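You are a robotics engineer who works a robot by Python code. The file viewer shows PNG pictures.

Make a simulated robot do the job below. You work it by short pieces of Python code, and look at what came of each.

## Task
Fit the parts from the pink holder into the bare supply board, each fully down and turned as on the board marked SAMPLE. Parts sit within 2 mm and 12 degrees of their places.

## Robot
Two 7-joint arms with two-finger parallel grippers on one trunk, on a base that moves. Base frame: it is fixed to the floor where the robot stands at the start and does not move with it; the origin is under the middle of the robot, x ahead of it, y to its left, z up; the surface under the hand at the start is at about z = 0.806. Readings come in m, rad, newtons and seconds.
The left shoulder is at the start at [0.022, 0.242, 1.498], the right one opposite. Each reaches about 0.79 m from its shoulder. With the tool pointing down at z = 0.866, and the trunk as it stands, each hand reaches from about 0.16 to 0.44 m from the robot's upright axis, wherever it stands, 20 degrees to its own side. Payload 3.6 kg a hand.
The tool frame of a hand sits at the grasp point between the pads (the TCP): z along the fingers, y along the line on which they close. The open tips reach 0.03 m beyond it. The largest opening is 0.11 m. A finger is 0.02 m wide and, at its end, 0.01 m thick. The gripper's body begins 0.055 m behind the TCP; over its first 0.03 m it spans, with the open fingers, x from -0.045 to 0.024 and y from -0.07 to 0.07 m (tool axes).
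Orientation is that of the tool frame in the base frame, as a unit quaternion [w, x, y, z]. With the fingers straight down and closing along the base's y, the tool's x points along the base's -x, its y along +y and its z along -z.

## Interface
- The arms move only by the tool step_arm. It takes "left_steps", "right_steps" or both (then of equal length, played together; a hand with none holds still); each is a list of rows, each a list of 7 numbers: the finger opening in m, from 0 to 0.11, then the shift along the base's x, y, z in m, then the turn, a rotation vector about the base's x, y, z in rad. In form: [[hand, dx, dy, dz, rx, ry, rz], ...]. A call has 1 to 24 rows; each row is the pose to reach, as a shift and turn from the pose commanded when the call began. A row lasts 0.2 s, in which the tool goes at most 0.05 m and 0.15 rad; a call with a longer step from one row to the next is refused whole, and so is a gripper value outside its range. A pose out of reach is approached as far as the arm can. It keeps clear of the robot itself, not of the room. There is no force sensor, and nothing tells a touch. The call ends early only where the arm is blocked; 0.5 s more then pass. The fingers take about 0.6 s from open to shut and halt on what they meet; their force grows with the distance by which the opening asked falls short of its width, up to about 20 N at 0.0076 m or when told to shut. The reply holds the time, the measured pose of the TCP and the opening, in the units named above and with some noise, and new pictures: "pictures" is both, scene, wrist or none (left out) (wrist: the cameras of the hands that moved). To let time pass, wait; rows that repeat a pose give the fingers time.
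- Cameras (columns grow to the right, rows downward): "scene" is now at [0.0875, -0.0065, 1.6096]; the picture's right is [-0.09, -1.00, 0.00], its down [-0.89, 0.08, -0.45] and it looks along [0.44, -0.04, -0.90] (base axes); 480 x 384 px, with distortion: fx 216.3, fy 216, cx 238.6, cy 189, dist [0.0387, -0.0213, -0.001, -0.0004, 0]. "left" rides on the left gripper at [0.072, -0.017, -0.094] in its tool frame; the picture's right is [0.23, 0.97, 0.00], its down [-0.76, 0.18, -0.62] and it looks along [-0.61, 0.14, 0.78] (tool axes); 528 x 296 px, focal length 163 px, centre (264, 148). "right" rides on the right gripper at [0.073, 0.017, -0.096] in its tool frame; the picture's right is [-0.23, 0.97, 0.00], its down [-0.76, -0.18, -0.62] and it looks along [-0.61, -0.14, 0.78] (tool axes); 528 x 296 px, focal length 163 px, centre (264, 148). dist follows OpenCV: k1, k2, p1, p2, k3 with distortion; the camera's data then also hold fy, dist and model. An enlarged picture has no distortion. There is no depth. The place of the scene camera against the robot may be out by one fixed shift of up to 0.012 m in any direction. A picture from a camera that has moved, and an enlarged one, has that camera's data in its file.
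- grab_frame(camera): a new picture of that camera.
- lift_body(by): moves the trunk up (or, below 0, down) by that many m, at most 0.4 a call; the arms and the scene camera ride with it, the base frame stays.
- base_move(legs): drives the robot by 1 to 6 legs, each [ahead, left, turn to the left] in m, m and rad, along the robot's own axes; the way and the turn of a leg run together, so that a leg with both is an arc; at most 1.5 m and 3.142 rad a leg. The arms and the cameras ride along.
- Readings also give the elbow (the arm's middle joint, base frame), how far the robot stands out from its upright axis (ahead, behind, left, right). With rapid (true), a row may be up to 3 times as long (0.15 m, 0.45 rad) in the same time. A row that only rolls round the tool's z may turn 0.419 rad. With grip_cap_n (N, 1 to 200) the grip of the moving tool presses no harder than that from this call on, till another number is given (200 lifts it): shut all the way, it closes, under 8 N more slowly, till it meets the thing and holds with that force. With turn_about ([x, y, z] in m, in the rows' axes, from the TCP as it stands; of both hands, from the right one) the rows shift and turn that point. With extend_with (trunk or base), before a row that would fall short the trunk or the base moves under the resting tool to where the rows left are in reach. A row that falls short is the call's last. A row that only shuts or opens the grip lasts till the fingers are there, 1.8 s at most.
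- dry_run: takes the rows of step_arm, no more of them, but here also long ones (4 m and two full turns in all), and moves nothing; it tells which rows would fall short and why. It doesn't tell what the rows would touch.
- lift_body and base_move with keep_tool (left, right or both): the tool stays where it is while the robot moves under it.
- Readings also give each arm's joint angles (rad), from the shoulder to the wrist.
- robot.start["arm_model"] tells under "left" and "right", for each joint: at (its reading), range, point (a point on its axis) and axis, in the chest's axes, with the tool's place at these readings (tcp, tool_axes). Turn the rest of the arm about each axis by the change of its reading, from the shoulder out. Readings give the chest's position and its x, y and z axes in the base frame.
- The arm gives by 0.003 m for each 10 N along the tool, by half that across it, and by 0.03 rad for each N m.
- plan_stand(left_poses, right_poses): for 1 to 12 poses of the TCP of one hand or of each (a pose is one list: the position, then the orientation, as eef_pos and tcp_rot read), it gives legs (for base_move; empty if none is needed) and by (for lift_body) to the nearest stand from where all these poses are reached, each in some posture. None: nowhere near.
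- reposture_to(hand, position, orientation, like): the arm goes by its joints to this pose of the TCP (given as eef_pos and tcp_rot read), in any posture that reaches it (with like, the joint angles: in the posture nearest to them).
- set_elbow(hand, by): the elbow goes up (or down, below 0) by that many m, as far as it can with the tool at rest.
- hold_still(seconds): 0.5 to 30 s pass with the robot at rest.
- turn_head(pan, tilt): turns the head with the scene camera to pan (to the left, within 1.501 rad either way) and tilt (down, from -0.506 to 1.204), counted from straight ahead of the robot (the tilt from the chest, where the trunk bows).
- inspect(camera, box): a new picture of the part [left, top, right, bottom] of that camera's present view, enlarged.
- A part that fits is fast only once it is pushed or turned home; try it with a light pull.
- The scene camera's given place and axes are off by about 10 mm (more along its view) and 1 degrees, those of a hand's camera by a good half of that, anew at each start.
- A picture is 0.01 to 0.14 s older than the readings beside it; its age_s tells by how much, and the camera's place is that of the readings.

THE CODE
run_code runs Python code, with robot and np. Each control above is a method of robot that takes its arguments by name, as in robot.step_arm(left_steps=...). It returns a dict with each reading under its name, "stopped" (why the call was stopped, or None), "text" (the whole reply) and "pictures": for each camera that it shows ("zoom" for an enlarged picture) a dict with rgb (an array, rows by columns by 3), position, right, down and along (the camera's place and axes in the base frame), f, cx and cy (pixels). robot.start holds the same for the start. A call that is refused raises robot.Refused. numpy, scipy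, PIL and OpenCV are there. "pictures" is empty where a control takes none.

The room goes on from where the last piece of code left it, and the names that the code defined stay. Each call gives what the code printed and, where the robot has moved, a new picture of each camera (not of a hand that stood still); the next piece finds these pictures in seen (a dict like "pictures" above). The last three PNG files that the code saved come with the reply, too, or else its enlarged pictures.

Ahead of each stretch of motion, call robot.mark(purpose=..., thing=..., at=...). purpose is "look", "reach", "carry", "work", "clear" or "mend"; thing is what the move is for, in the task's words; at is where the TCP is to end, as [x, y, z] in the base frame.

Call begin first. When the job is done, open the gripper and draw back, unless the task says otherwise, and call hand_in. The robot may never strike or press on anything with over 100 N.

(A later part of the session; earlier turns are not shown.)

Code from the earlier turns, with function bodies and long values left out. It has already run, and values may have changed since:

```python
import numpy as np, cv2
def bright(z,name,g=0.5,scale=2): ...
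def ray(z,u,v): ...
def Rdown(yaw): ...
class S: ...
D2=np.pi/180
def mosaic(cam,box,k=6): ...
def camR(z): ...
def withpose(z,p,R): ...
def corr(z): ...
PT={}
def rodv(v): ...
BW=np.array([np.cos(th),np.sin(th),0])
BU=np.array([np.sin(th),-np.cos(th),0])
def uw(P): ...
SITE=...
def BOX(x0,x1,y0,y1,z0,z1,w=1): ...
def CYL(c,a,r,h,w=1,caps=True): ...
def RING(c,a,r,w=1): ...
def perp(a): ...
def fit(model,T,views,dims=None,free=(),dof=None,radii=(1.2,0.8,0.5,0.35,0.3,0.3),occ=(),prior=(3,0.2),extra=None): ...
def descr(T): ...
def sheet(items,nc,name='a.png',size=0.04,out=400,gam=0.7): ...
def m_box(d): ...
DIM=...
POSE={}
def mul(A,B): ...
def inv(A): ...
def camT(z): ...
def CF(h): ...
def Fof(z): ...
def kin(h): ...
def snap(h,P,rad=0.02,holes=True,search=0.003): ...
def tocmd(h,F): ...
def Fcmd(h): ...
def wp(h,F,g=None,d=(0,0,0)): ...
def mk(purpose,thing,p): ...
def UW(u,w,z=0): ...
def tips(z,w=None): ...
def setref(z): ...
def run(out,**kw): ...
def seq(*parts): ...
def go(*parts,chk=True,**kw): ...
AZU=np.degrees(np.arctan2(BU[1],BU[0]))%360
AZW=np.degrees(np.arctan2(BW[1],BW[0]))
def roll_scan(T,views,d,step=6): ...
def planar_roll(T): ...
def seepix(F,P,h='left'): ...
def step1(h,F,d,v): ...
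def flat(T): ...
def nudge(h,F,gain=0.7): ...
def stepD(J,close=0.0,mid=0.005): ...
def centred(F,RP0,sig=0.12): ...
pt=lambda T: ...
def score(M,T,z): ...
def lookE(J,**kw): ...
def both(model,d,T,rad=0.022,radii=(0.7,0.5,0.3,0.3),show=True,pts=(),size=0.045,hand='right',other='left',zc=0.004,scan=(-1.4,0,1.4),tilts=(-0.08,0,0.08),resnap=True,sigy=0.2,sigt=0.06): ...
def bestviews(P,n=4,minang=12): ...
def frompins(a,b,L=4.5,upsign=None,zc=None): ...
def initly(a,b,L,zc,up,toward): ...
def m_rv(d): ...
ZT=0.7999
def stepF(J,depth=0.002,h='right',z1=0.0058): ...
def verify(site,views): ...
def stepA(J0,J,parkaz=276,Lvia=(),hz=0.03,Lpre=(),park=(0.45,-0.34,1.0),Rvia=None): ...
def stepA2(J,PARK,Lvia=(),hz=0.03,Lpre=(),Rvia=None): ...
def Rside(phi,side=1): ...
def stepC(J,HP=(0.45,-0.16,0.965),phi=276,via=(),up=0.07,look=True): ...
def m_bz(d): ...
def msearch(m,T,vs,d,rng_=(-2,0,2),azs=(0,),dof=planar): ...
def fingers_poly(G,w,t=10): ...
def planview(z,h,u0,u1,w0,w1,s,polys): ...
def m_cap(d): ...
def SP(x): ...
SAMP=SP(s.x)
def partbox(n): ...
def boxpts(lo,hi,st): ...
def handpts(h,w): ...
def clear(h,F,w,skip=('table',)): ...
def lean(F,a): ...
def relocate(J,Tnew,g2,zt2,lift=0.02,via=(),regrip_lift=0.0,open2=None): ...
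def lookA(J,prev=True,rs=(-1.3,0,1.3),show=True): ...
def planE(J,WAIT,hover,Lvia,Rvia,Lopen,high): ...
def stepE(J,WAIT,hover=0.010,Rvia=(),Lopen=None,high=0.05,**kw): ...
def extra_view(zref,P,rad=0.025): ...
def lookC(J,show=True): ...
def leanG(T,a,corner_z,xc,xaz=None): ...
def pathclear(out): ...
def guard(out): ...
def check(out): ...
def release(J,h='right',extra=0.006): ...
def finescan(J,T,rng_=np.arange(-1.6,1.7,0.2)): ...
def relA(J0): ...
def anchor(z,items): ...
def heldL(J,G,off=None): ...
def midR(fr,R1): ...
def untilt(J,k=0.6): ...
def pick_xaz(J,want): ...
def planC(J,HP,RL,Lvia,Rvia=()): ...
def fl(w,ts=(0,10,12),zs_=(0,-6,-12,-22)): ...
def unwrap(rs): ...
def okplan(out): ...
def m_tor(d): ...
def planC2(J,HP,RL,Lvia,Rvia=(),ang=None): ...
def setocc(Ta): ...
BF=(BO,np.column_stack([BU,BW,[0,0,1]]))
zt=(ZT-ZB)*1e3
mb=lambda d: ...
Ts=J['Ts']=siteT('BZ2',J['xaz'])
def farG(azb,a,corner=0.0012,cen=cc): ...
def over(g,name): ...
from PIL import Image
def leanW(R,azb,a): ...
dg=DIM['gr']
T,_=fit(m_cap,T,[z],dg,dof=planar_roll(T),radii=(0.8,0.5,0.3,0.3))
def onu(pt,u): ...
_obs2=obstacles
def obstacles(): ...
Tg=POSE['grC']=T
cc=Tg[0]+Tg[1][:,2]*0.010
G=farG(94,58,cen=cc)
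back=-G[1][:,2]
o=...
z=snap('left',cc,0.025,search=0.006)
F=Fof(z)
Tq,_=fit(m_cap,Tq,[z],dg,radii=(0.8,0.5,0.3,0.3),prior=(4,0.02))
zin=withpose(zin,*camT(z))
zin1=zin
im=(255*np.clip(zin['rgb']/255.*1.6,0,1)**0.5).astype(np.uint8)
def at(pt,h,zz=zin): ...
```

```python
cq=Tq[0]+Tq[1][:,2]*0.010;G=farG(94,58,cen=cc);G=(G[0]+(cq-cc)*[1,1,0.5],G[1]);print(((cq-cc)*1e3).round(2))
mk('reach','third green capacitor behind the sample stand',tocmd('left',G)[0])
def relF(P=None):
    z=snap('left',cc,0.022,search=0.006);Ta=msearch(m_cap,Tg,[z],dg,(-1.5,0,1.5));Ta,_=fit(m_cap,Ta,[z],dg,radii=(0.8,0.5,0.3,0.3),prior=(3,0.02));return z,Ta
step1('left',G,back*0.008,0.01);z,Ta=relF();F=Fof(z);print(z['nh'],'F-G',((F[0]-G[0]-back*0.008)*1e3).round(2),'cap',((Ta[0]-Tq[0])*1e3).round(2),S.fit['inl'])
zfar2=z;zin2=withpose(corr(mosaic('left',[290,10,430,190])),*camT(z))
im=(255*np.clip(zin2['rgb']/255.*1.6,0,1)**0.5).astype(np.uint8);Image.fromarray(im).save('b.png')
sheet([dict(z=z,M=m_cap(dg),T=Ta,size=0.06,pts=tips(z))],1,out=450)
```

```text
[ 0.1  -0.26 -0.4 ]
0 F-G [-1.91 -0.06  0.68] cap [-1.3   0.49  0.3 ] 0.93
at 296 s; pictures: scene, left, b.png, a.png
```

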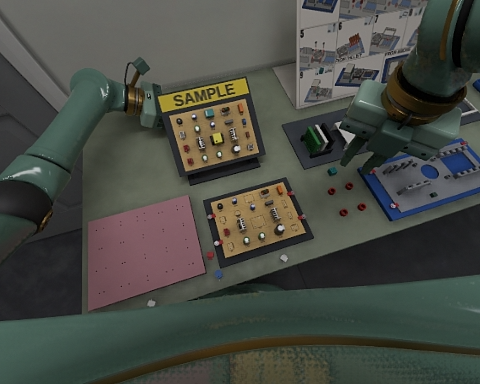

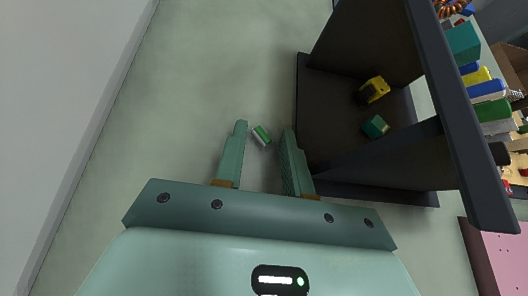

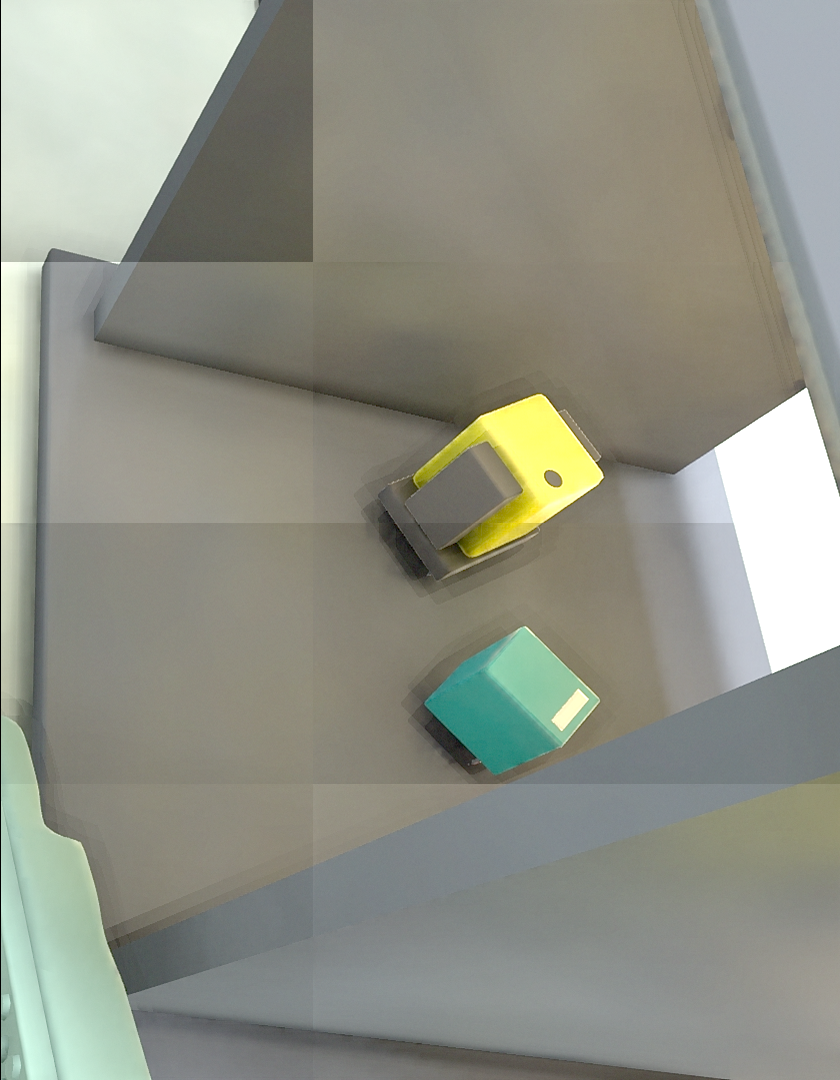

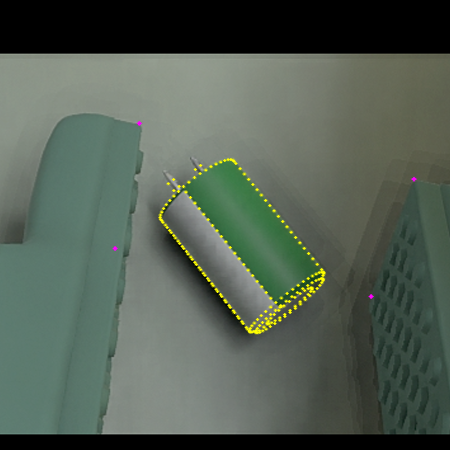

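```python
sh=Ta[0]-Tq[0];Ftrue=(F[0]-sh,F[1]);nudge('left',Ftrue)
go(dict(L=[wp('left',G)],v=0.004),('grip',{'left':0.018},1))
z=snap('left',cc,0.022,search=0.006);F=Fof(z);zfar3=z
Tb=msearch(m_cap,Ta,[z],dg,(-1.5,0,1.5),(-20,-10,0));Tb,_=fit(m_cap,Tb,[z],dg,radii=(0.8,0.5,0.3,0.3),prior=(2,0.1));print(descr(Tb),S.fit,(mul(inv(F),Tb)[0]*1e3).round(2))
zin3=withpose(corr(mosaic('left',[290,10,440,200])),*camT(z))
im=(255*np.clip(zin3['rgb']/255.*1.6,0,1)**0.5).astype(np.uint8);Image.fromarray(im).save('b.png')
sheet([dict(z=z,M=m_cap(dg),T=Tb,size=0.05,pts=tips(z))],1,out=450)
```

```text
L t 297.4 err [-1.1  0.9  0.5] [-9. -1.  1.] grip 0.0217 q [ 0.9  0.3 -0.6  1.   2.  -1.4  2.2]
base [ 0.7638 -0.0636  0.8064] pins az -39.7 el -0.0 up -75.6 {'rms': 0.36, 'inl': 0.86, 'n': [202], 'sd': [0.29, 0.387, 0.077, 0.008, 0.007, 0.01]} [-3.66 -7.12  1.13]
at 297 s; pictures: scene, left, b.png, a.png
```

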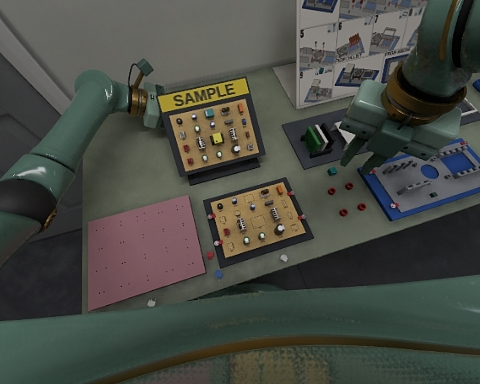

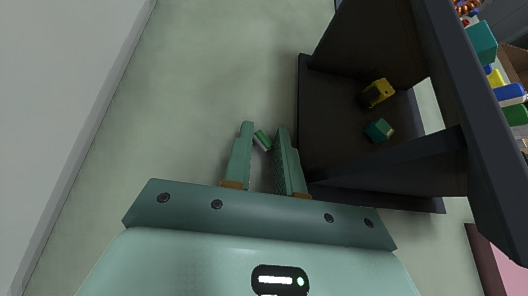

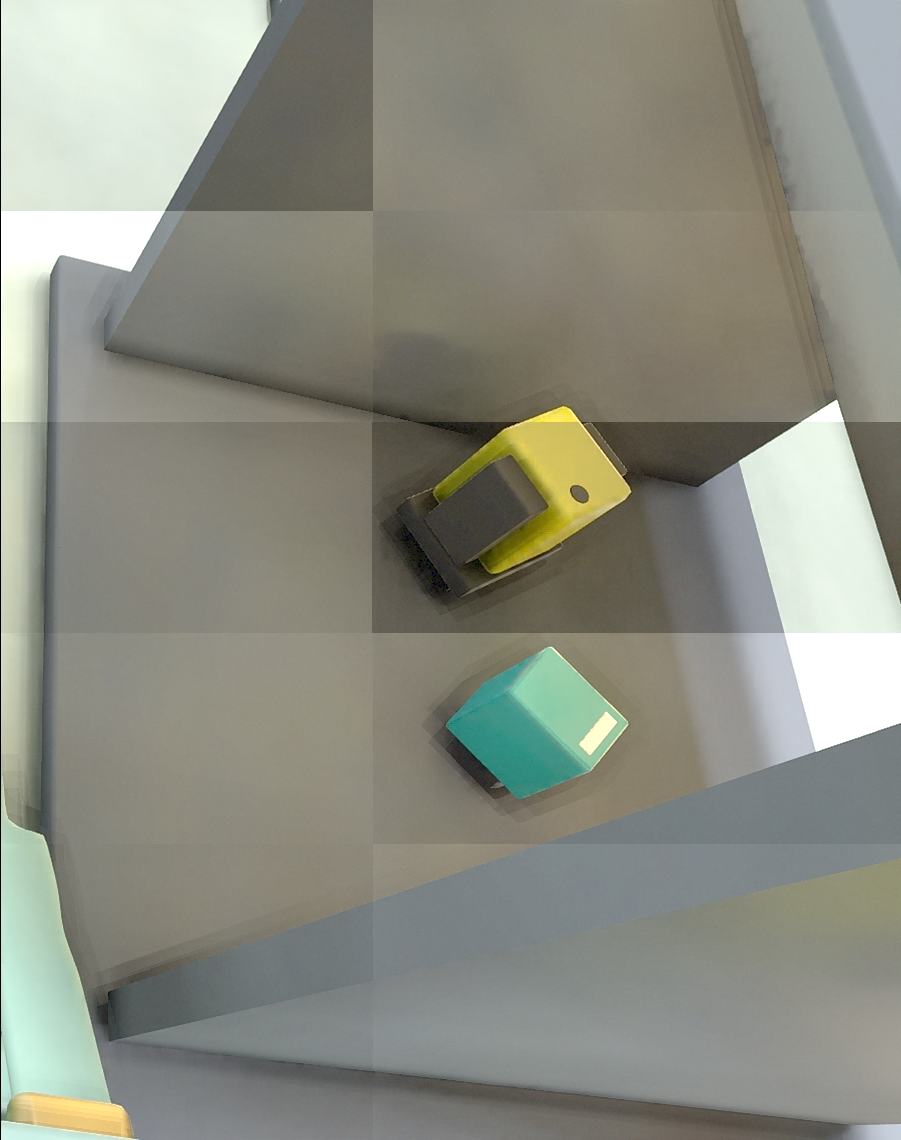

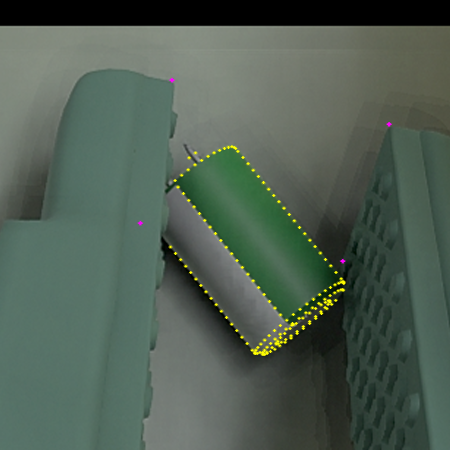

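```python
g=kin('left');g=withpose(g,g['position']-sh,camR(g))
for pt in ((160,1),(100,113),(40,228)): print('wall foot',at(pt,0,g))
Fl=Fof(kin('left'));gl=kin('left');gt=withpose(gl,*mul(inv(Fl),camT(gl)))
for pt in ((151.5,179),(389,200),(122.5,222),(396,249)):
    p,d=ray(gt,*pt);print(pt,'z=-85:',((p+d*(-0.085-p[2])/d[2])*1e3).round(1),'x=24:',((p+d*(0.024-p[0])/d[0])*1e3).round(1))
Fr=Fof(kin('right'));zsR=snap('scene',Fr[0]+[0,0,0.13],0.16)
Mh=[BOX(-45,24,-70,70,-115,-85),BOX(-45,45,-45,45,-260,-150)]
pc,Rc=CF('right');Mh+=[RING(pc*1e3,Rc[:,2],20)]
sheet([dict(z=zsR,M=Mh,T=Fr,cen=Fr[0]+[0,0,0.13],size=0.32)],1,out=1000)
```

```text
wall foot [161.2 513.7]
wall foot [  5.5 520.9]
wall foot [-86.5 524.2]
(151.5, 179) z=-85: [ 21.1 -55.1 -85. ] x=24: [ 24.  -53.6 -87.1]
(389, 200) z=-85: [ 30.9  57.2 -85. ] x=24: [ 24.   66.8 -79.3]
(122.5, 222) z=-85: [-24.5 -79.5 -85. ] x=24: [  24.   -53.5 -105.3]
(396, 249) z=-85: [-23.7 107.8 -85. ] x=24: [  24.    52.5 -105.1]
at 297 s; pictures: a.png
```

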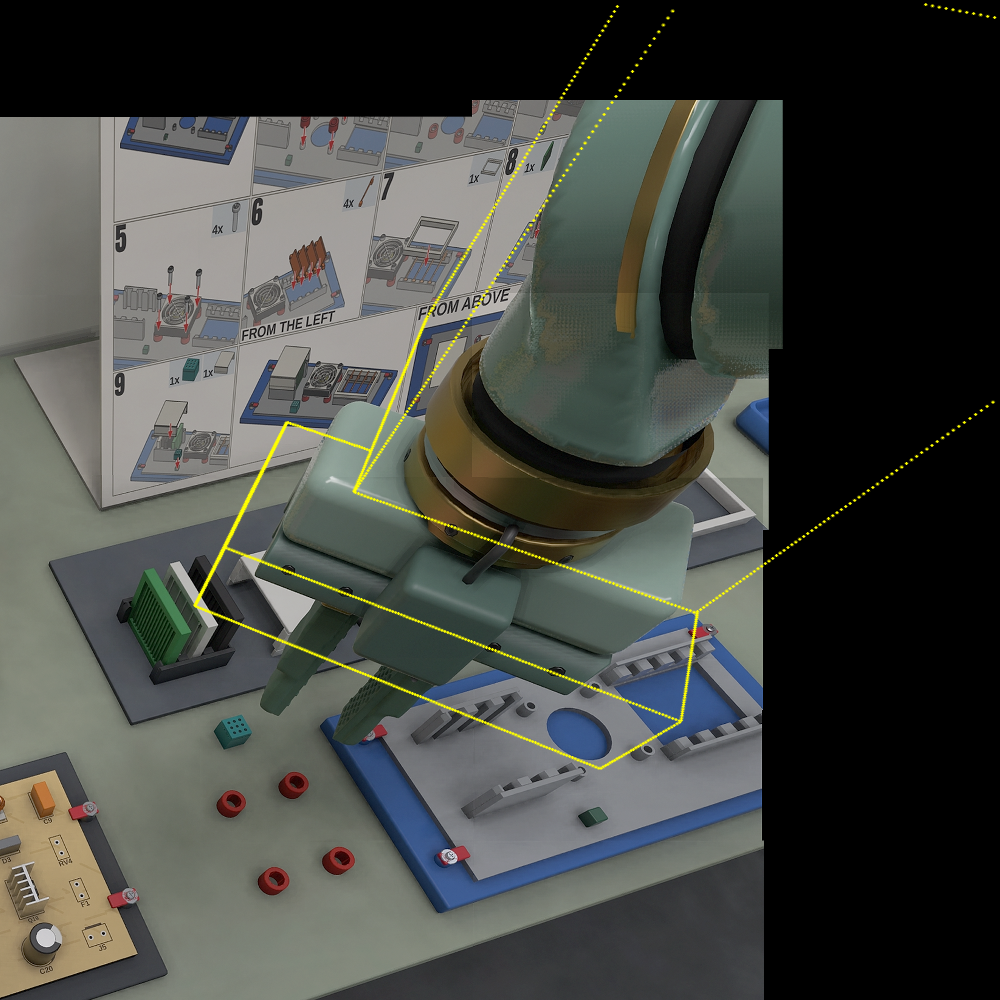

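```python
Fl=Fof(kin('left'));cenL=Fl[0]+Fl[1]@np.array([0.03,0,-0.17])
hv=[snap(c,cenL,0.12) for c in ('scene','right')]
for v in hv: v['occ']=[]
pc,Rc=CF('left');print(pc*1e3)
Mh=[BOX(-24,24,-54,54,-105,-85),BOX(-26,26,-57,57,-147,-105),RING([0,0,-175],[0,0,1],43)]
sheet([dict(z=v,M=Mh,T=Fl,cen=cenL,size=0.22,pts=[Fl[0]+Fl[1]@pc,Fl[0]-Fl[1][:,2]*0.22]) for v in hv],2,out=750)
```

```text
right holes 25 rms 0.06 kin err [ 0.73 -0.43  0.51] [-1.9 -0.5  0.1]
[  86.56276618  -19.97422918 -131.38740172]
at 297 s; pictures: a.png
```

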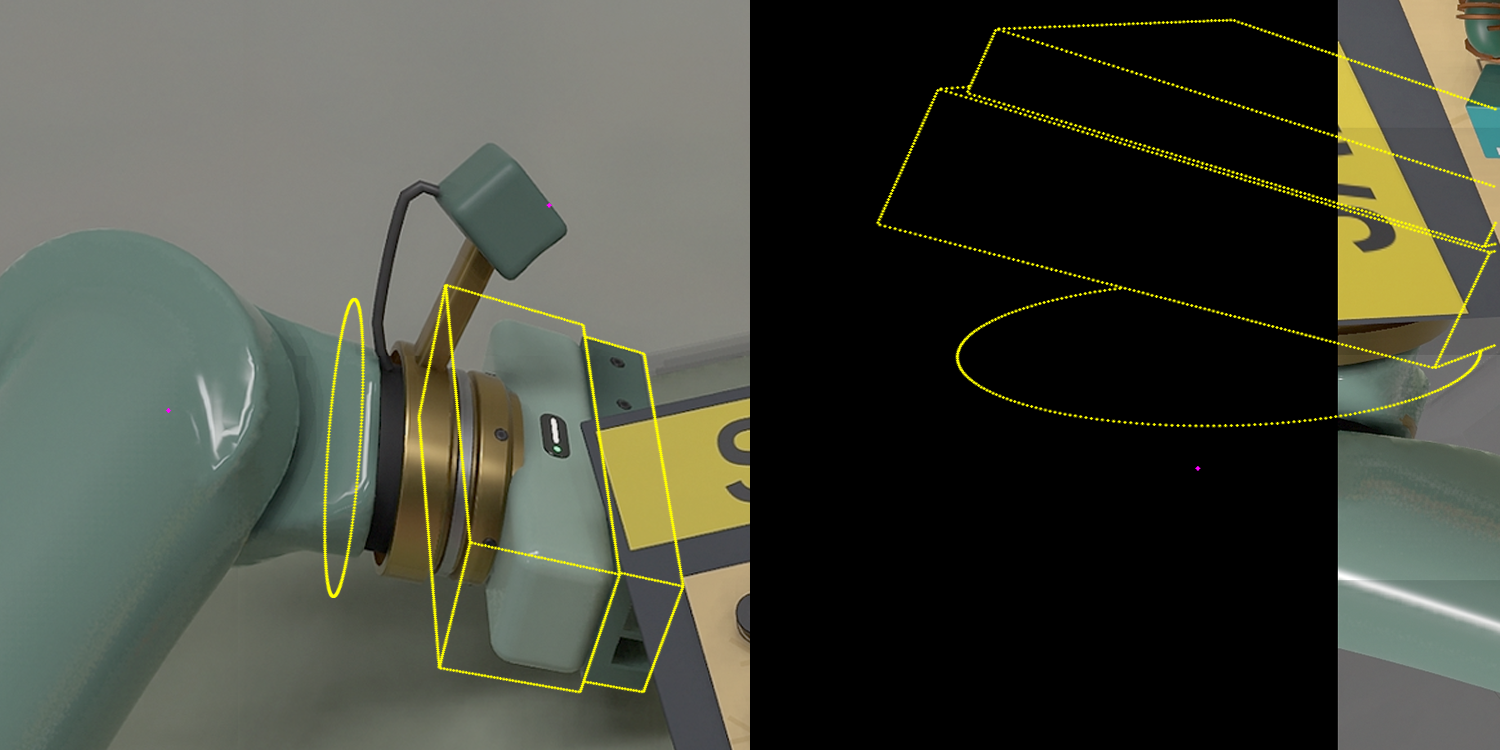

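```python
src='''
def sph(c,r,n=400):
    i=np.arange(n)+.5;ph=np.arccos(1-2*i/n);th=np.pi*(1+5**.5)*i;return np.array(c)+r*np.c_[np.cos(th)*np.sin(ph),np.sin(th)*np.sin(ph),np.cos(ph)]
def tube(p,q,r,st=5):
    p=np.array(p,float);q=np.array(q,float);L=np.linalg.norm(q-p);e1,e2=perp((q-p)/L);t=np.linspace(0,2*np.pi,max(8,int(2*np.pi*r/st)),endpoint=False)
    return np.vstack([p+(q-p)*s+r*(np.outer(np.cos(t),e1)+np.outer(np.sin(t),e2)) for s in np.linspace(0,1,max(2,int(L/st)))])
def handpts_fine(h,w):
    w=w*500;sg=-1 if h=='left' else 1
    fin=np.vstack([boxpts([-10,min(s*w,s*(w+t)),z0],[10,max(s*w,s*(w+t)),z1],2.5 if z1==0 else 4) for s in (-1,1) for t,z0,z1 in ((11,-22,0),(15.5,-85,-22))])
    return {'fingers':fin,'body':np.vstack([boxpts([-25,-56,-134],[25,56,-85],3.5),boxpts([-45,-21,-134],[-24,21,-85],4),tube([0,0,-134],[0,0,-220],37),sph([0,0,-220],52)]),
            'camera':np.vstack([sph([94,22*sg,-141],23),tube([30,7*sg,-155],[85,20*sg,-142],7)])}
handpts_coarse=handpts
def obstacles():
    out=[o for o in _obs2() if o[0] not in('cheek','wall')]
    out.append(('wall',BF,np.array([-600,512,zt]),np.array([900,600,900])))
    for u0,u1 in ((-37.5,-30.5),(103,110)):
        for w in np.arange(183,329,12.2): out.append(('cheek',BF,np.array([u0,w,zt]),np.array([u1,min(w+12.2,329),zt+31+(w+12.2-180)*0.577])))
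    return out
'''
open('lib36.py','w').write(src);exec(src);handpts=handpts_fine
sh3=Tb[0]-Tq[0];print(sh3*1e3)
z=withpose(zfar3,zfar3['position']-np.r_[sh[:2],0]*1.0,camR(zfar3));setref(z);F0=Fcmd('left');LPg=mul(inv(Fof(zfar3)),Tb)
print(uw(F0[0]),uw(z['position']),clear('left',F0,0.0217))
for du,dw in ((25,15),(30,20),(35,25),(40,30)):
    Fq=(F0[0]+(BU*du+BW*dw)*1e-3+[0,0,0.004],F0[1]);o=seq(dict(L=[wp('left',Fq)]));print(du,dw,uw(mul(Fq,CF('left'))[0]).round(0),clear('left',Fq,0.0217),okplan(o)[1][:100],seepix(Fq,UW(-25,255,-5)),seepix(Fq,UW(-25,190,-5)))
```

```text
[-1.8432163  -0.23841806  0.67151027]
[  7.33250199 375.95918026] [-58.41992975 398.62109543] {'fingers': [(13.6, 'standbase'), (22.1, 'cheek')], 'body': [(16.3, 'cheek')], 'camera': [(49.6, 'panel')]}
25 15 [-33. 414.] {'fingers': [(28.8, 'standbase'), (38.0, 'cheek')], 'body': [(8.4, 'cheek')], 'camera': [(57.3, 'panel')]} every row is in reach (array([389., 207.]), 0.217) (array([440., 212.]), 0.268)
30 20 [-28. 419.] {'fingers': [(33.5, 'standbase'), (43.2, 'cheek')], 'body': [(13.6, 'cheek')], 'camera': [(61.1, 'panel')]} every row is in reach (array([394., 212.]), 0.221) (array([445., 217.]), 0.272)
35 25 [-23. 424.] {'fingers': [(38.3, 'standbase'), (48.4, 'cheek')], 'body': [(18.8, 'cheek')], 'camera': [(63.2, 'wall')]} every row is in reach (array([399., 218.]), 0.224) (array([450., 222.]), 0.277)
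40 30 [-18. 429.] {'fingers': [(43.1, 'standbase'), (53.6, 'cheek')], 'body': [(20.4, 'table')], 'camera': [(58.2, 'wall')]} every row is in reach (array([404., 224.]), 0.228) (array([455., 228.]), 0.281)
at 297 s; pictures: scene
```

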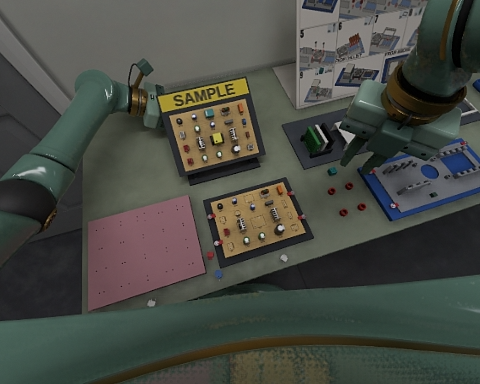

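```python
Tcur=mul(F0,LPg);print(descr(Tcur))
dz0=Tcur[0][2]-0.8062
def capAt(u,w,az):
    Q=rodv([0,0,(az-np.degrees(np.arctan2(-Tcur[1][1,2],-Tcur[1][0,2])))*D2]);R=Q@Tcur[1];c=UW(u,w,0);c[2]=0.8062;return c-R[:,2]*0.010,R
Tn=capAt(-215,188,-80);F1=mul(Tn,inv(LPg));print(F1[0],clear('left',F1,0.032))
Fm=mul(capAt(-150,330,-48),inv(LPg))
o=seq(dict(L=[wp('left',F0,None,(0,0,0.008))],v=0.008),dict(L=[wp('left',F0,None,-BU*0.08+[0,0,0.012]),wp('left',Fm,None,(0,0,0.015)),wp('left',F1,None,(0,0,0.015)),wp('left',F1,None,(0,0,0.006))],v=0.035,blend=0.02))
print(len(o['left'][0]),okplan(o),pathclear(o))
```

```text
base [ 0.7651 -0.0641  0.8064] pins az -39.7 el -0.0 up -75.6
[0.54198205 0.12811894 0.80991125] {'fingers': [(19.5, 'holder'), (121.8, 'panel')], 'body': [(16.2, 'table')], 'camera': [(111.7, 'table')]}
15 (True, 'every row is in reach') {('left', 'fingers'): (17.2, 'standbase', 0), ('left', 'body'): (16.3, 'cheek', 0), ('left', 'camera'): (51.6, 'panel', 0)}
at 297 s; pictures: scene
```

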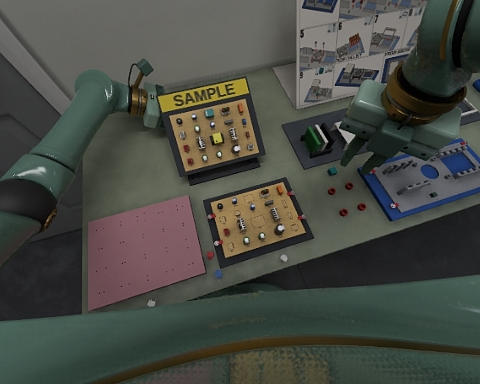

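```python
check(o);mk('carry','third green capacitor into the open',tocmd('left',F1)[0]);run(o)
z=snap('left',Tn[0]+Tn[1][:,2]*0.01+[0,0,0.006],0.022,search=0.006);F=Fof(z);print(z['nh'],'F-F1',((F[0]-F1[0])*1e3).round(2))
T0=mul(F,LPg);Tb2,_=fit(m_cap,T0,[z],dg,radii=(1.2,0.8,0.5,0.3,0.3),prior=(1,0.1));print(descr(Tb2),((Tb2[0]-T0[0])*1e3).round(2),S.fit['inl'])
sheet([dict(z=z,M=m_cap(dg),T=Tb2,size=0.05,pts=tips(z))],1,out=450)
```

```text
L t 300.8 err [-0.2  0.5 -1.7] [ 9. -5. -4.] grip 0.0217 q [ 0.7  0.9 -0.6  1.4  2.7 -2.2  2.1]
left holes 42 rms 0.06 kin err [ 2.4  -1.31 -0.84] [-0.7 -1.4  0.1]
42 F-F1 [-0.41  1.51  5.36]
base [0.5479 0.1262 0.8115] pins az -80.5 el -0.4 up -75.5 [-0.01  0.01 -0.05] 0.88
at 301 s; pictures: scene, left, a.png
```

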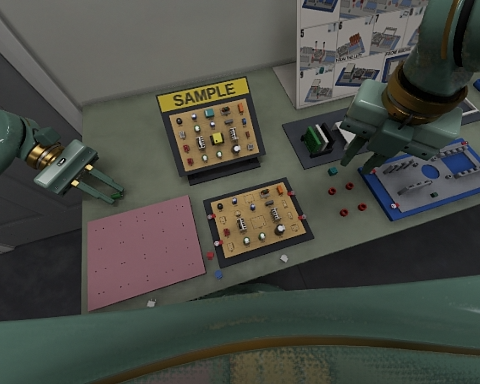

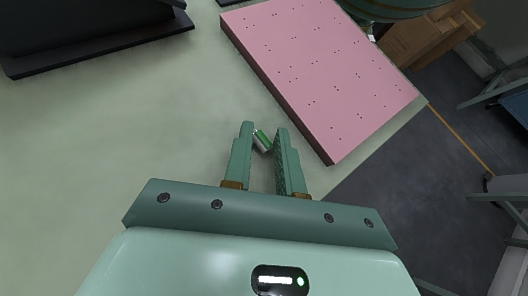

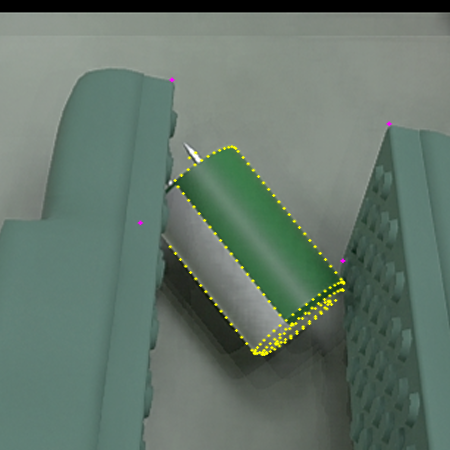

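```python
setref(z);Fn=Fof(z);F1=(np.r_[Fn[0][:2],Fn[0][2]-(Tb2[0][2]+0.01*Tb2[1][2,2]-0.8062)-0.0001],Fn[1]);back=-F1[1][:,2]
go(dict(L=[wp('left',F1)],v=0.003),('grip',{'left':0.031},1))
mk('clear','third green capacitor',wp('left',F1,None,back*0.04+[0,0,0.03])[0])
go(dict(L=[wp('left',F1,None,back*0.012+[0,0,0.008]),wp('left',F1,None,back*0.03+[0,0,0.04])],v=0.02))
T0=flat(mul(F1,mul(inv(Fn),Tb2)));T0=(np.r_[T0[0][:2],0.8062],T0[1])
z=snap('left',T0[0]+T0[1][:,2]*0.01,0.03,search=0.005);setref(z)
T=msearch(m_cap,T0,[z],dg,(-2,0,2));T=roll_scan(T,[z],dg);T,_=fit(m_cap,T,[z],dg,dof=planar_roll(T),radii=(0.8,0.5,0.3,0.3));print(descr(T),uw(T[0]),S.fit['inl']);POSE['grC']=T
sheet([dict(z=z,M=m_cap(dg),T=T,size=0.05)],1,out=400)
bright(kin('right'),'b.png',0.5,2)
```

```text
L t 301.7 err [ 1.2  0.1 -0. ] [-1.  2.  0.] grip 0.0307 q [ 0.7  0.9 -0.6  1.4  2.7 -2.2  2.1]
L t 303.1 err [-0.3  0.2 -2.1] [ 4. -4.  8.] grip 0.0307 q [ 0.7  0.9 -0.5  1.4  2.9 -2.4  2.3]
left holes 43 rms 0.06 kin err [ 1.98 -1.67  0.45] [-1.1 -0.5  1. ]
base [0.5484 0.1254 0.8062] pins az -80.3 el -0.0 up -75.4 [-205.67952536  188.85866636] 0.93
at 303 s; pictures: scene, left, a.png, b.png
```

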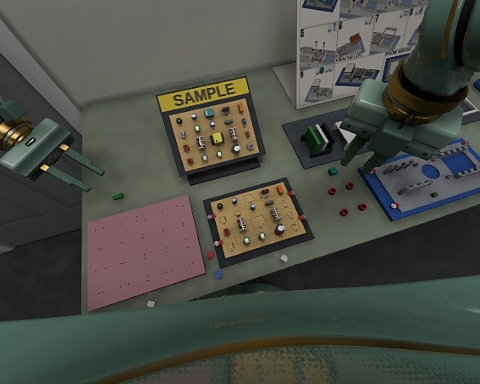

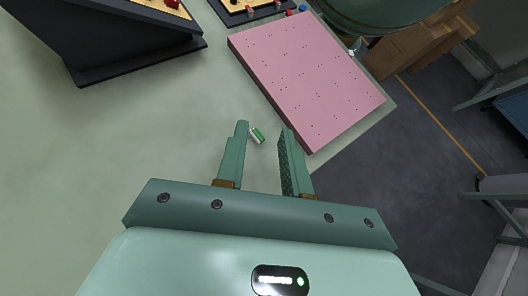

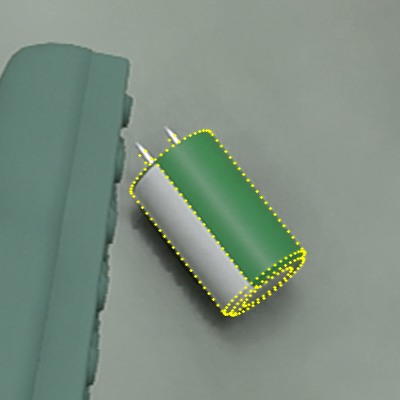

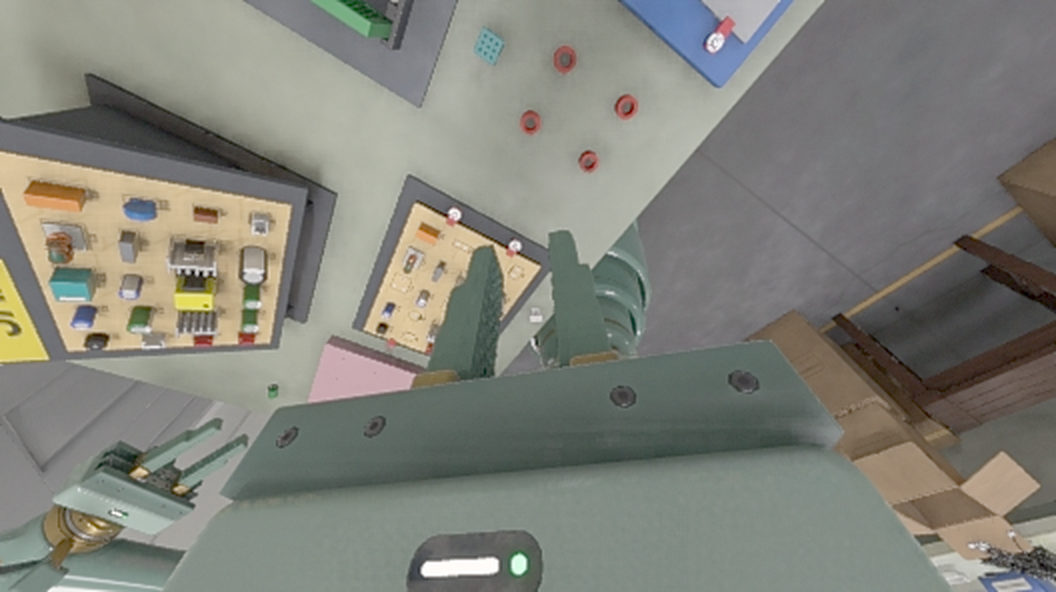

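```python
def sampT(n,xaz_deg=0):
    u,w=SITE[n];return (SAMP[0]+SAMP[1]@np.array([u,w,0])*1e-3,SAMP[1]@rodv([0,0,xaz_deg*D2]))
SV={}
for n in ('T17','K12','F1'):
    P=sampT(n)[0]+SAMP[1][:,2]*0.01;SV[n]=[snap(c,P,0.028) for c in ('right','scene')]
    for v in SV[n]: v['occ']=[]
def m_t17(d):
    return [BOX(-d['W']/2,d['W']/2,-d['D']/2,d['D']/2,0,d['H0']),BOX(-d['yw'],d['yw'],-d['yd'],d['yd'],d['H0'],d['H']),BOX(-d['cw'],d['cw'],-d['cd'],d['cd'],d['H0'],d['ch'])]+[dict(CYL([x,y,-3.3],[0,0,1],0.45,3.3,caps=False),pin=1) for x,y in ((9,-8),(-9,-8),(5,8),(-5,8))]
def m_k12(d):
    return [BOX(-d['W']/2,d['W']/2,-d['D']/2,d['D']/2,0,d['H'])]+[dict(CYL([x,y,-3.3],[0,0,1],0.45,3.3,caps=False),pin=1) for x,y in ((7,0),(-6,-5),(-6,5))]
dT=dict(W=28,D=22,H0=3,yw=9,yd=9,H=26,cw=13,cd=5,ch=22);dK=dict(W=20,D=16,H=16);dF=dict(W=12,D=6,H=10,P=7.6,L=4.5)
its=[]
for k in (0,1):
    for n,m_,d_,a in (('T17',m_t17,dT,0),('K12',m_k12,dK,0),('F1',m_box,dF,90)):
        its.append(dict(z=SV[n][k],M=m_(d_),T=sampT(n,a),cen=sampT(n)[0]+SAMP[1][:,2]*0.01,size=0.05,label=n))
sheet(its,3,out=450)
```

```text
right holes 25 rms 0.05 kin err [ 1.03 -0.24  0.58] [-0.3 -1.6 -0. ]
right holes 25 rms 0.05 kin err [ 1.03 -0.25  0.58] [-0.4 -1.7 -0. ]
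right holes 25 rms 0.05 kin err [ 1.03 -0.24  0.58] [-0.4 -1.6 -0. ]
at 303 s; pictures: a.png
```

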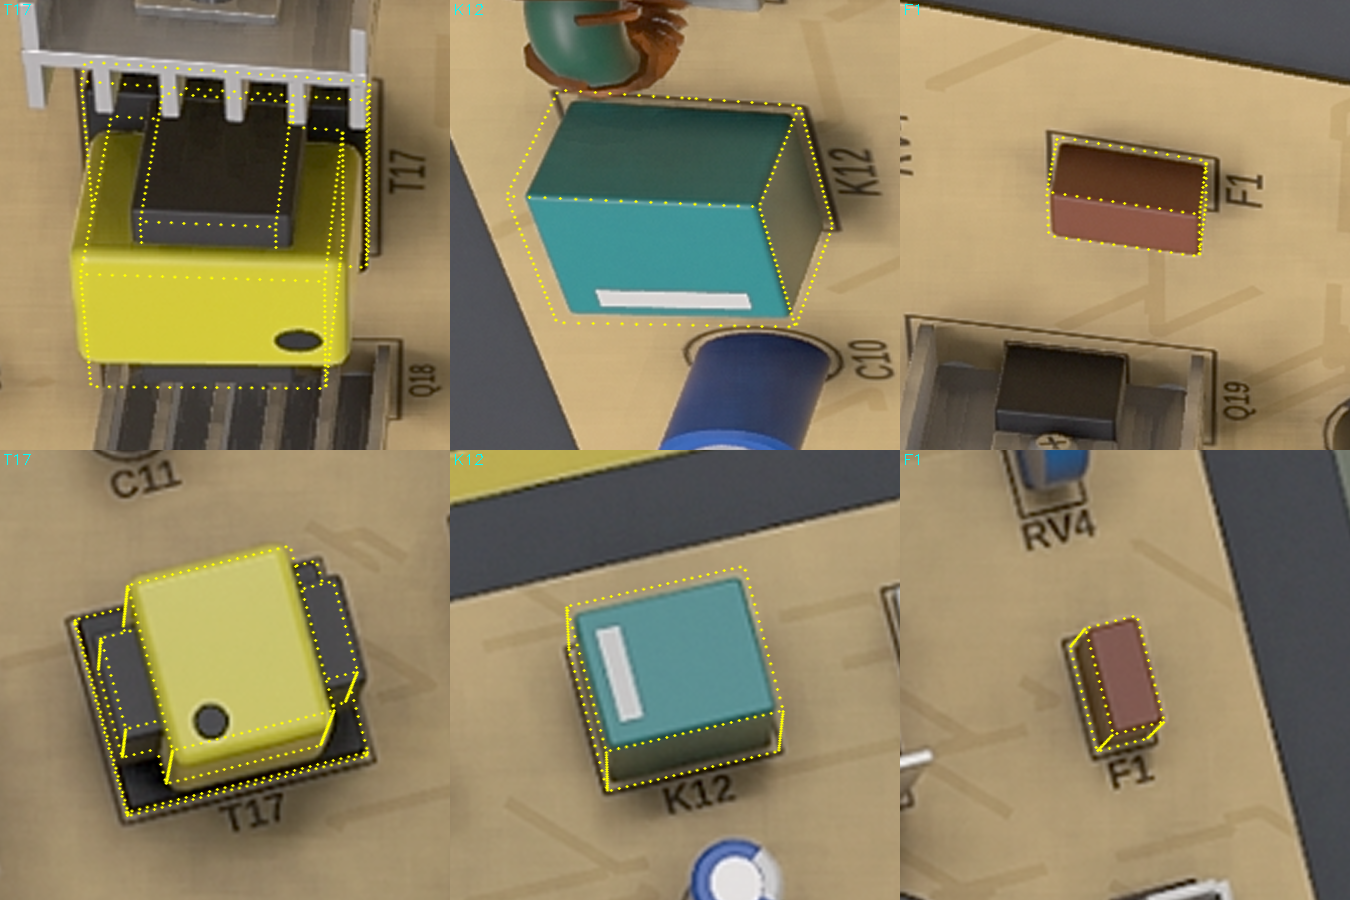

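```python
dT.update(yd=10.3,yw=8.6,cd=5.8,cw=13.2);dK.update(W=19,D=15)
sdof=np.eye(6)[:,:3]
occS=[([BOX(-12,12,-7,7,0,24)],sampT('Q19',90))]
for v in SV['T17']: v['occ']=occS
Tt_,dT2=fit(m_t17,sampT('T17'),SV['T17'],dT,free=('W','D','H0','yw','yd','H','cw','cd','ch'),dof=sdof,radii=(1,0.7,0.5,0.3,0.3),prior=(0.3,0.01));print({k:round(v,2) for k,v in dT2.items()},S.fit['inl'],(mul(inv(sampT('T17')),Tt_)[0]*1e3).round(2))
Tk_,dK2=fit(m_k12,sampT('K12'),SV['K12'],dK,free=('W','D','H'),dof=sdof,radii=(1,0.7,0.5,0.3,0.3),prior=(0.3,0.01));print(dK2,S.fit['inl'],(mul(inv(sampT('K12')),Tk_)[0]*1e3).round(2))
Tf_,dF2=fit(m_box,sampT('F1',90),SV['F1'],dF,free=('W','D','H'),dof=sdof,radii=(1,0.7,0.5,0.3,0.3),prior=(0.3,0.01));print(dF2,S.fit['inl'])
DIM.update(t17=dT2,k12=dK2,f1=dF2)
zin1c=dict(zin1,occ=[]);zin2c=withpose(zin2,zin2['position']-(Ta[0]-Tq[0]),camR(zin2));zin3c=withpose(zin3,zin3['position']-(Ta[0]-Tq[0]),camR(zin3));zin2c['occ']=zin3c['occ']=[]
cheekM=[([BOX(-37.5,-30.5,183,329,zt,110,0)],BF)]
for v in (zin1c,zin2c,zin3c): v['occ']=cheekM
def upT(u,w,az,h=10.5): p=UW(u,w,0);p[2]=ZT+h*1e-3;return p,rodv([0,0,az*D2])
its=[]
for nm,m_,d_,T0 in (('T17',m_t17,dT2,upT(72,251,AZU-56+180)),('K12',m_k12,dK2,upT(26,254,AZU+35))):
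    T=msearch(m_,T0,[zin2c,zin3c],d_,(-4,-2,0,2,4),(-8,0,8));T,_=fit(m_,T,[zin1c,zin2c,zin3c],d_,dof=np.eye(6)[:,[0,1,2,5]],radii=(1,0.7,0.5,0.3,0.3));POSE[nm]=T
    print(nm,uw(T[0]).round(1),(T[0][2]-ZT)*1e3,np.degrees(np.arctan2(T[1][1,0],T[1][0,0]))-AZU,S.fit)
    its+=[dict(z=v,M=m_(d_),T=T,cen=T[0]+[0,0,0.01],size=0.055,gam=0.4) for v in (zin1c,zin2c,zin3c)]
sheet(its,3,out=420)
```

```text
{'W': 27.69, 'D': 21.4, 'H0': 2.08, 'yw': 8.76, 'yd': 10.18, 'H': 24.65, 'cw': 14.0, 'cd': 5.88, 'ch': 20.88} 0.83 [-0.06 -0.28  0.25]
{'W': 18.694921130163518, 'D': 14.617808950101944, 'H': 15.293584380666747} 0.89 [ 0.06 -0.18 -0.01]
{'W': 11.78383739395948, 'D': 5.62598464082045, 'H': 10.587090062261804, 'P': 7.6, 'L': 4.5} 0.89
T17 [ 74.  249.9] 8.844246017396419 -237.9396996077844 {'rms': 0.64, 'inl': 0.59, 'n': [384, 354, 331], 'sd': [0.19, 0.034, 0.134, 0.002]}
K12 [ 27.7 250.4] 8.602978743060042 -312.8757367397494 {'rms': 0.5, 'inl': 0.79, 'n': [112, 208, 146], 'sd': [0.055, 0.229, 0.188, 0.004]}
at 303 s; pictures: a.png
```

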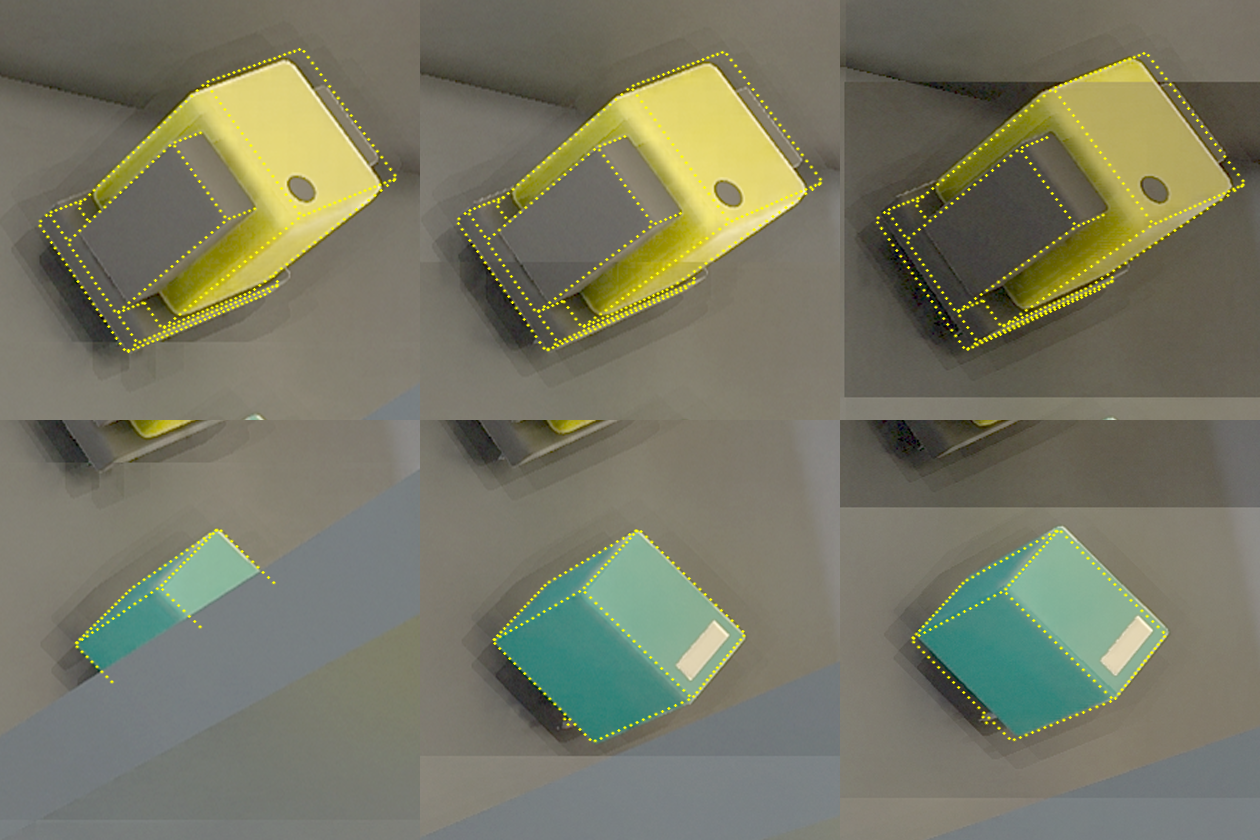

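```python
POSE['T17']=upT(72.3,251.3,AZU-58);POSE['K12']=upT(26,252.3,AZU+47)
def inG(T,psi,pit,ztip,over=0.0):
    "hand from the back (psi>0: from the back left), pitched down, camera on top; tips 'over' mm past the part's centre"
    azb=AZW+psi;R=leanW(Rdown((azb+180)*D2),azb,90-pit);f=-np.array([np.cos(azb*D2),np.sin(azb*D2),0])
    return np.r_[T[0][:2],ZT+ztip*1e-3]+f*over*1e-3,R
for nm,zt_,w_,psis in (('T17',21,0.036,(14,18,22,25)),('K12',18,0.032,(-4,-7,-10,-14))):
    for psi in psis:
        print(nm,psi,[(pit,[ (v[0][0],v[0][1][:2]) for v in clear('left',inG(POSE[nm],psi,pit,zt_,3),w_).values()]) for pit in (20,26,32,38)])
```

```text
T17 14 [(20, [(1.0, 'ch'), (0.4, 'ch'), (7.8, 'pa')]), (26, [(0.8, 'ch'), (-2.2, 'ch'), (13.9, 'pa')]), (32, [(0.6, 'ch'), (-2.6, 'ch'), (11.3, 'pa')]), (38, [(0.2, 'ch'), (-4.0, 'pa'), (9.8, 'pa')])]
T17 18 [(20, [(1.1, 'ch'), (1.8, 'st'), (7.7, 'pa')]), (26, [(0.8, 'ch'), (-1.0, 'ch'), (13.3, 'pa')]), (32, [(0.6, 'ch'), (-2.8, 'ch'), (10.6, 'pa')]), (38, [(0.3, 'ch'), (-3.9, 'pa'), (9.1, 'pa')])]
T17 22 [(20, [(1.4, 'ch'), (1.8, 'st'), (7.2, 'pa')]), (26, [(1.0, 'ch'), (2.5, 'ch'), (12.2, 'pa')]), (32, [(0.7, 'ch'), (-2.9, 'pa'), (9.3, 'pa')]), (38, [(0.4, 'ch'), (-4.0, 'pa'), (8.0, 'pa')])]
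T17 25 [(20, [(1.7, 'ch'), (1.8, 'st'), (6.8, 'pa')]), (26, [(1.3, 'ch'), (4.3, 'ch'), (10.7, 'pa')]), (32, [(0.9, 'ch'), (-4.0, 'pa'), (8.1, 'pa')]), (38, [(0.5, 'ch'), (-4.0, 'pa'), (6.8, 'pa')])]
K12 -4 [(20, [(2.6, 'st'), (3.4, 'st'), (3.7, 'pa')]), (26, [(3.0, 'st'), (5.0, 'ch'), (11.2, 'pa')]), (32, [(3.5, 'st'), (4.1, 'pa'), (8.7, 'pa')]), (38, [(4.1, 'st'), (-3.0, 'pa'), (8.3, 'pa')])]
K12 -7 [(20, [(2.6, 'st'), (2.3, 'st'), (3.1, 'pa')]), (26, [(3.0, 'st'), (8.5, 'ch'), (10.4, 'pa')]), (32, [(3.5, 'st'), (3.8, 'pa'), (7.9, 'pa')]), (38, [(4.1, 'st'), (-3.1, 'pa'), (7.6, 'pa')])]
K12 -10 [(20, [(2.6, 'st'), (0.5, 'st'), (2.7, 'pa')]), (26, [(3.0, 'st'), (6.5, 'ch'), (9.0, 'pa')]), (32, [(3.5, 'st'), (3.3, 'pa'), (7.1, 'pa')]), (38, [(4.1, 'st'), (-3.9, 'pa'), (6.7, 'pa')])]
K12 -14 [(20, [(2.6, 'st'), (-1.2, 'st'), (1.8, 'pa')]), (26, [(3.0, 'st'), (0.2, 'ch'), (7.0, 'pa')]), (32, [(3.5, 'st'), (0.2, 'ch'), (6.1, 'pa')]), (38, [(4.1, 'st'), (-4.0, 'pa'), (5.4, 'pa')])]
at 303 s; pictures: none, as the robot has not moved
```

```python
Fl2=Fof(snap('left',POSE['grC'][0],0.02));cen2=Fl2[0]+Fl2[1]@np.array([0.02,0,-0.11]);hv2=snap('scene',cen2,0.11);hv2['occ']=[]
Fr=Fof(snap('right',Ts[0],0.02));cen3=Fr[0]+Fr[1]@np.array([-0.01,0,-0.11]);hv3=snap('scene',cen3,0.11);hv3['occ']=[]
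def Mhand(w):
    M=[BOX(-22,22,-54,54,-105,-85),BOX(-24,24,-55,55,-133,-105),BOX(-45,-24,-19,19,-133,-100),CYL([0,0,-148],[0,0,1],31,15),CYL([0,0,-166],[0,0,1],36,18)]
    for s in (-1,1):
        for t,z0,z1 in ((11,-22,0),(15,-85,-22)): a,b=sorted((s*w/2,s*(w/2+t)));M.append(BOX(-10,10,a,b,z0,z1))
    return M
sheet([dict(z=hv2,M=Mhand(30.7),T=Fl2,cen=cen2,size=0.2),dict(z=hv3,M=Mhand(23.6),T=Fr,cen=cen3,size=0.2)],2,out=800)
```

```text
left holes 43 rms 0.06 kin err [ 1.98 -1.67  0.45] [-1.1 -0.5  1. ]
right holes 25 rms 0.05 kin err [ 1.03 -0.24  0.57] [-0.3 -1.6 -0. ]
at 303 s; pictures: a.png
```

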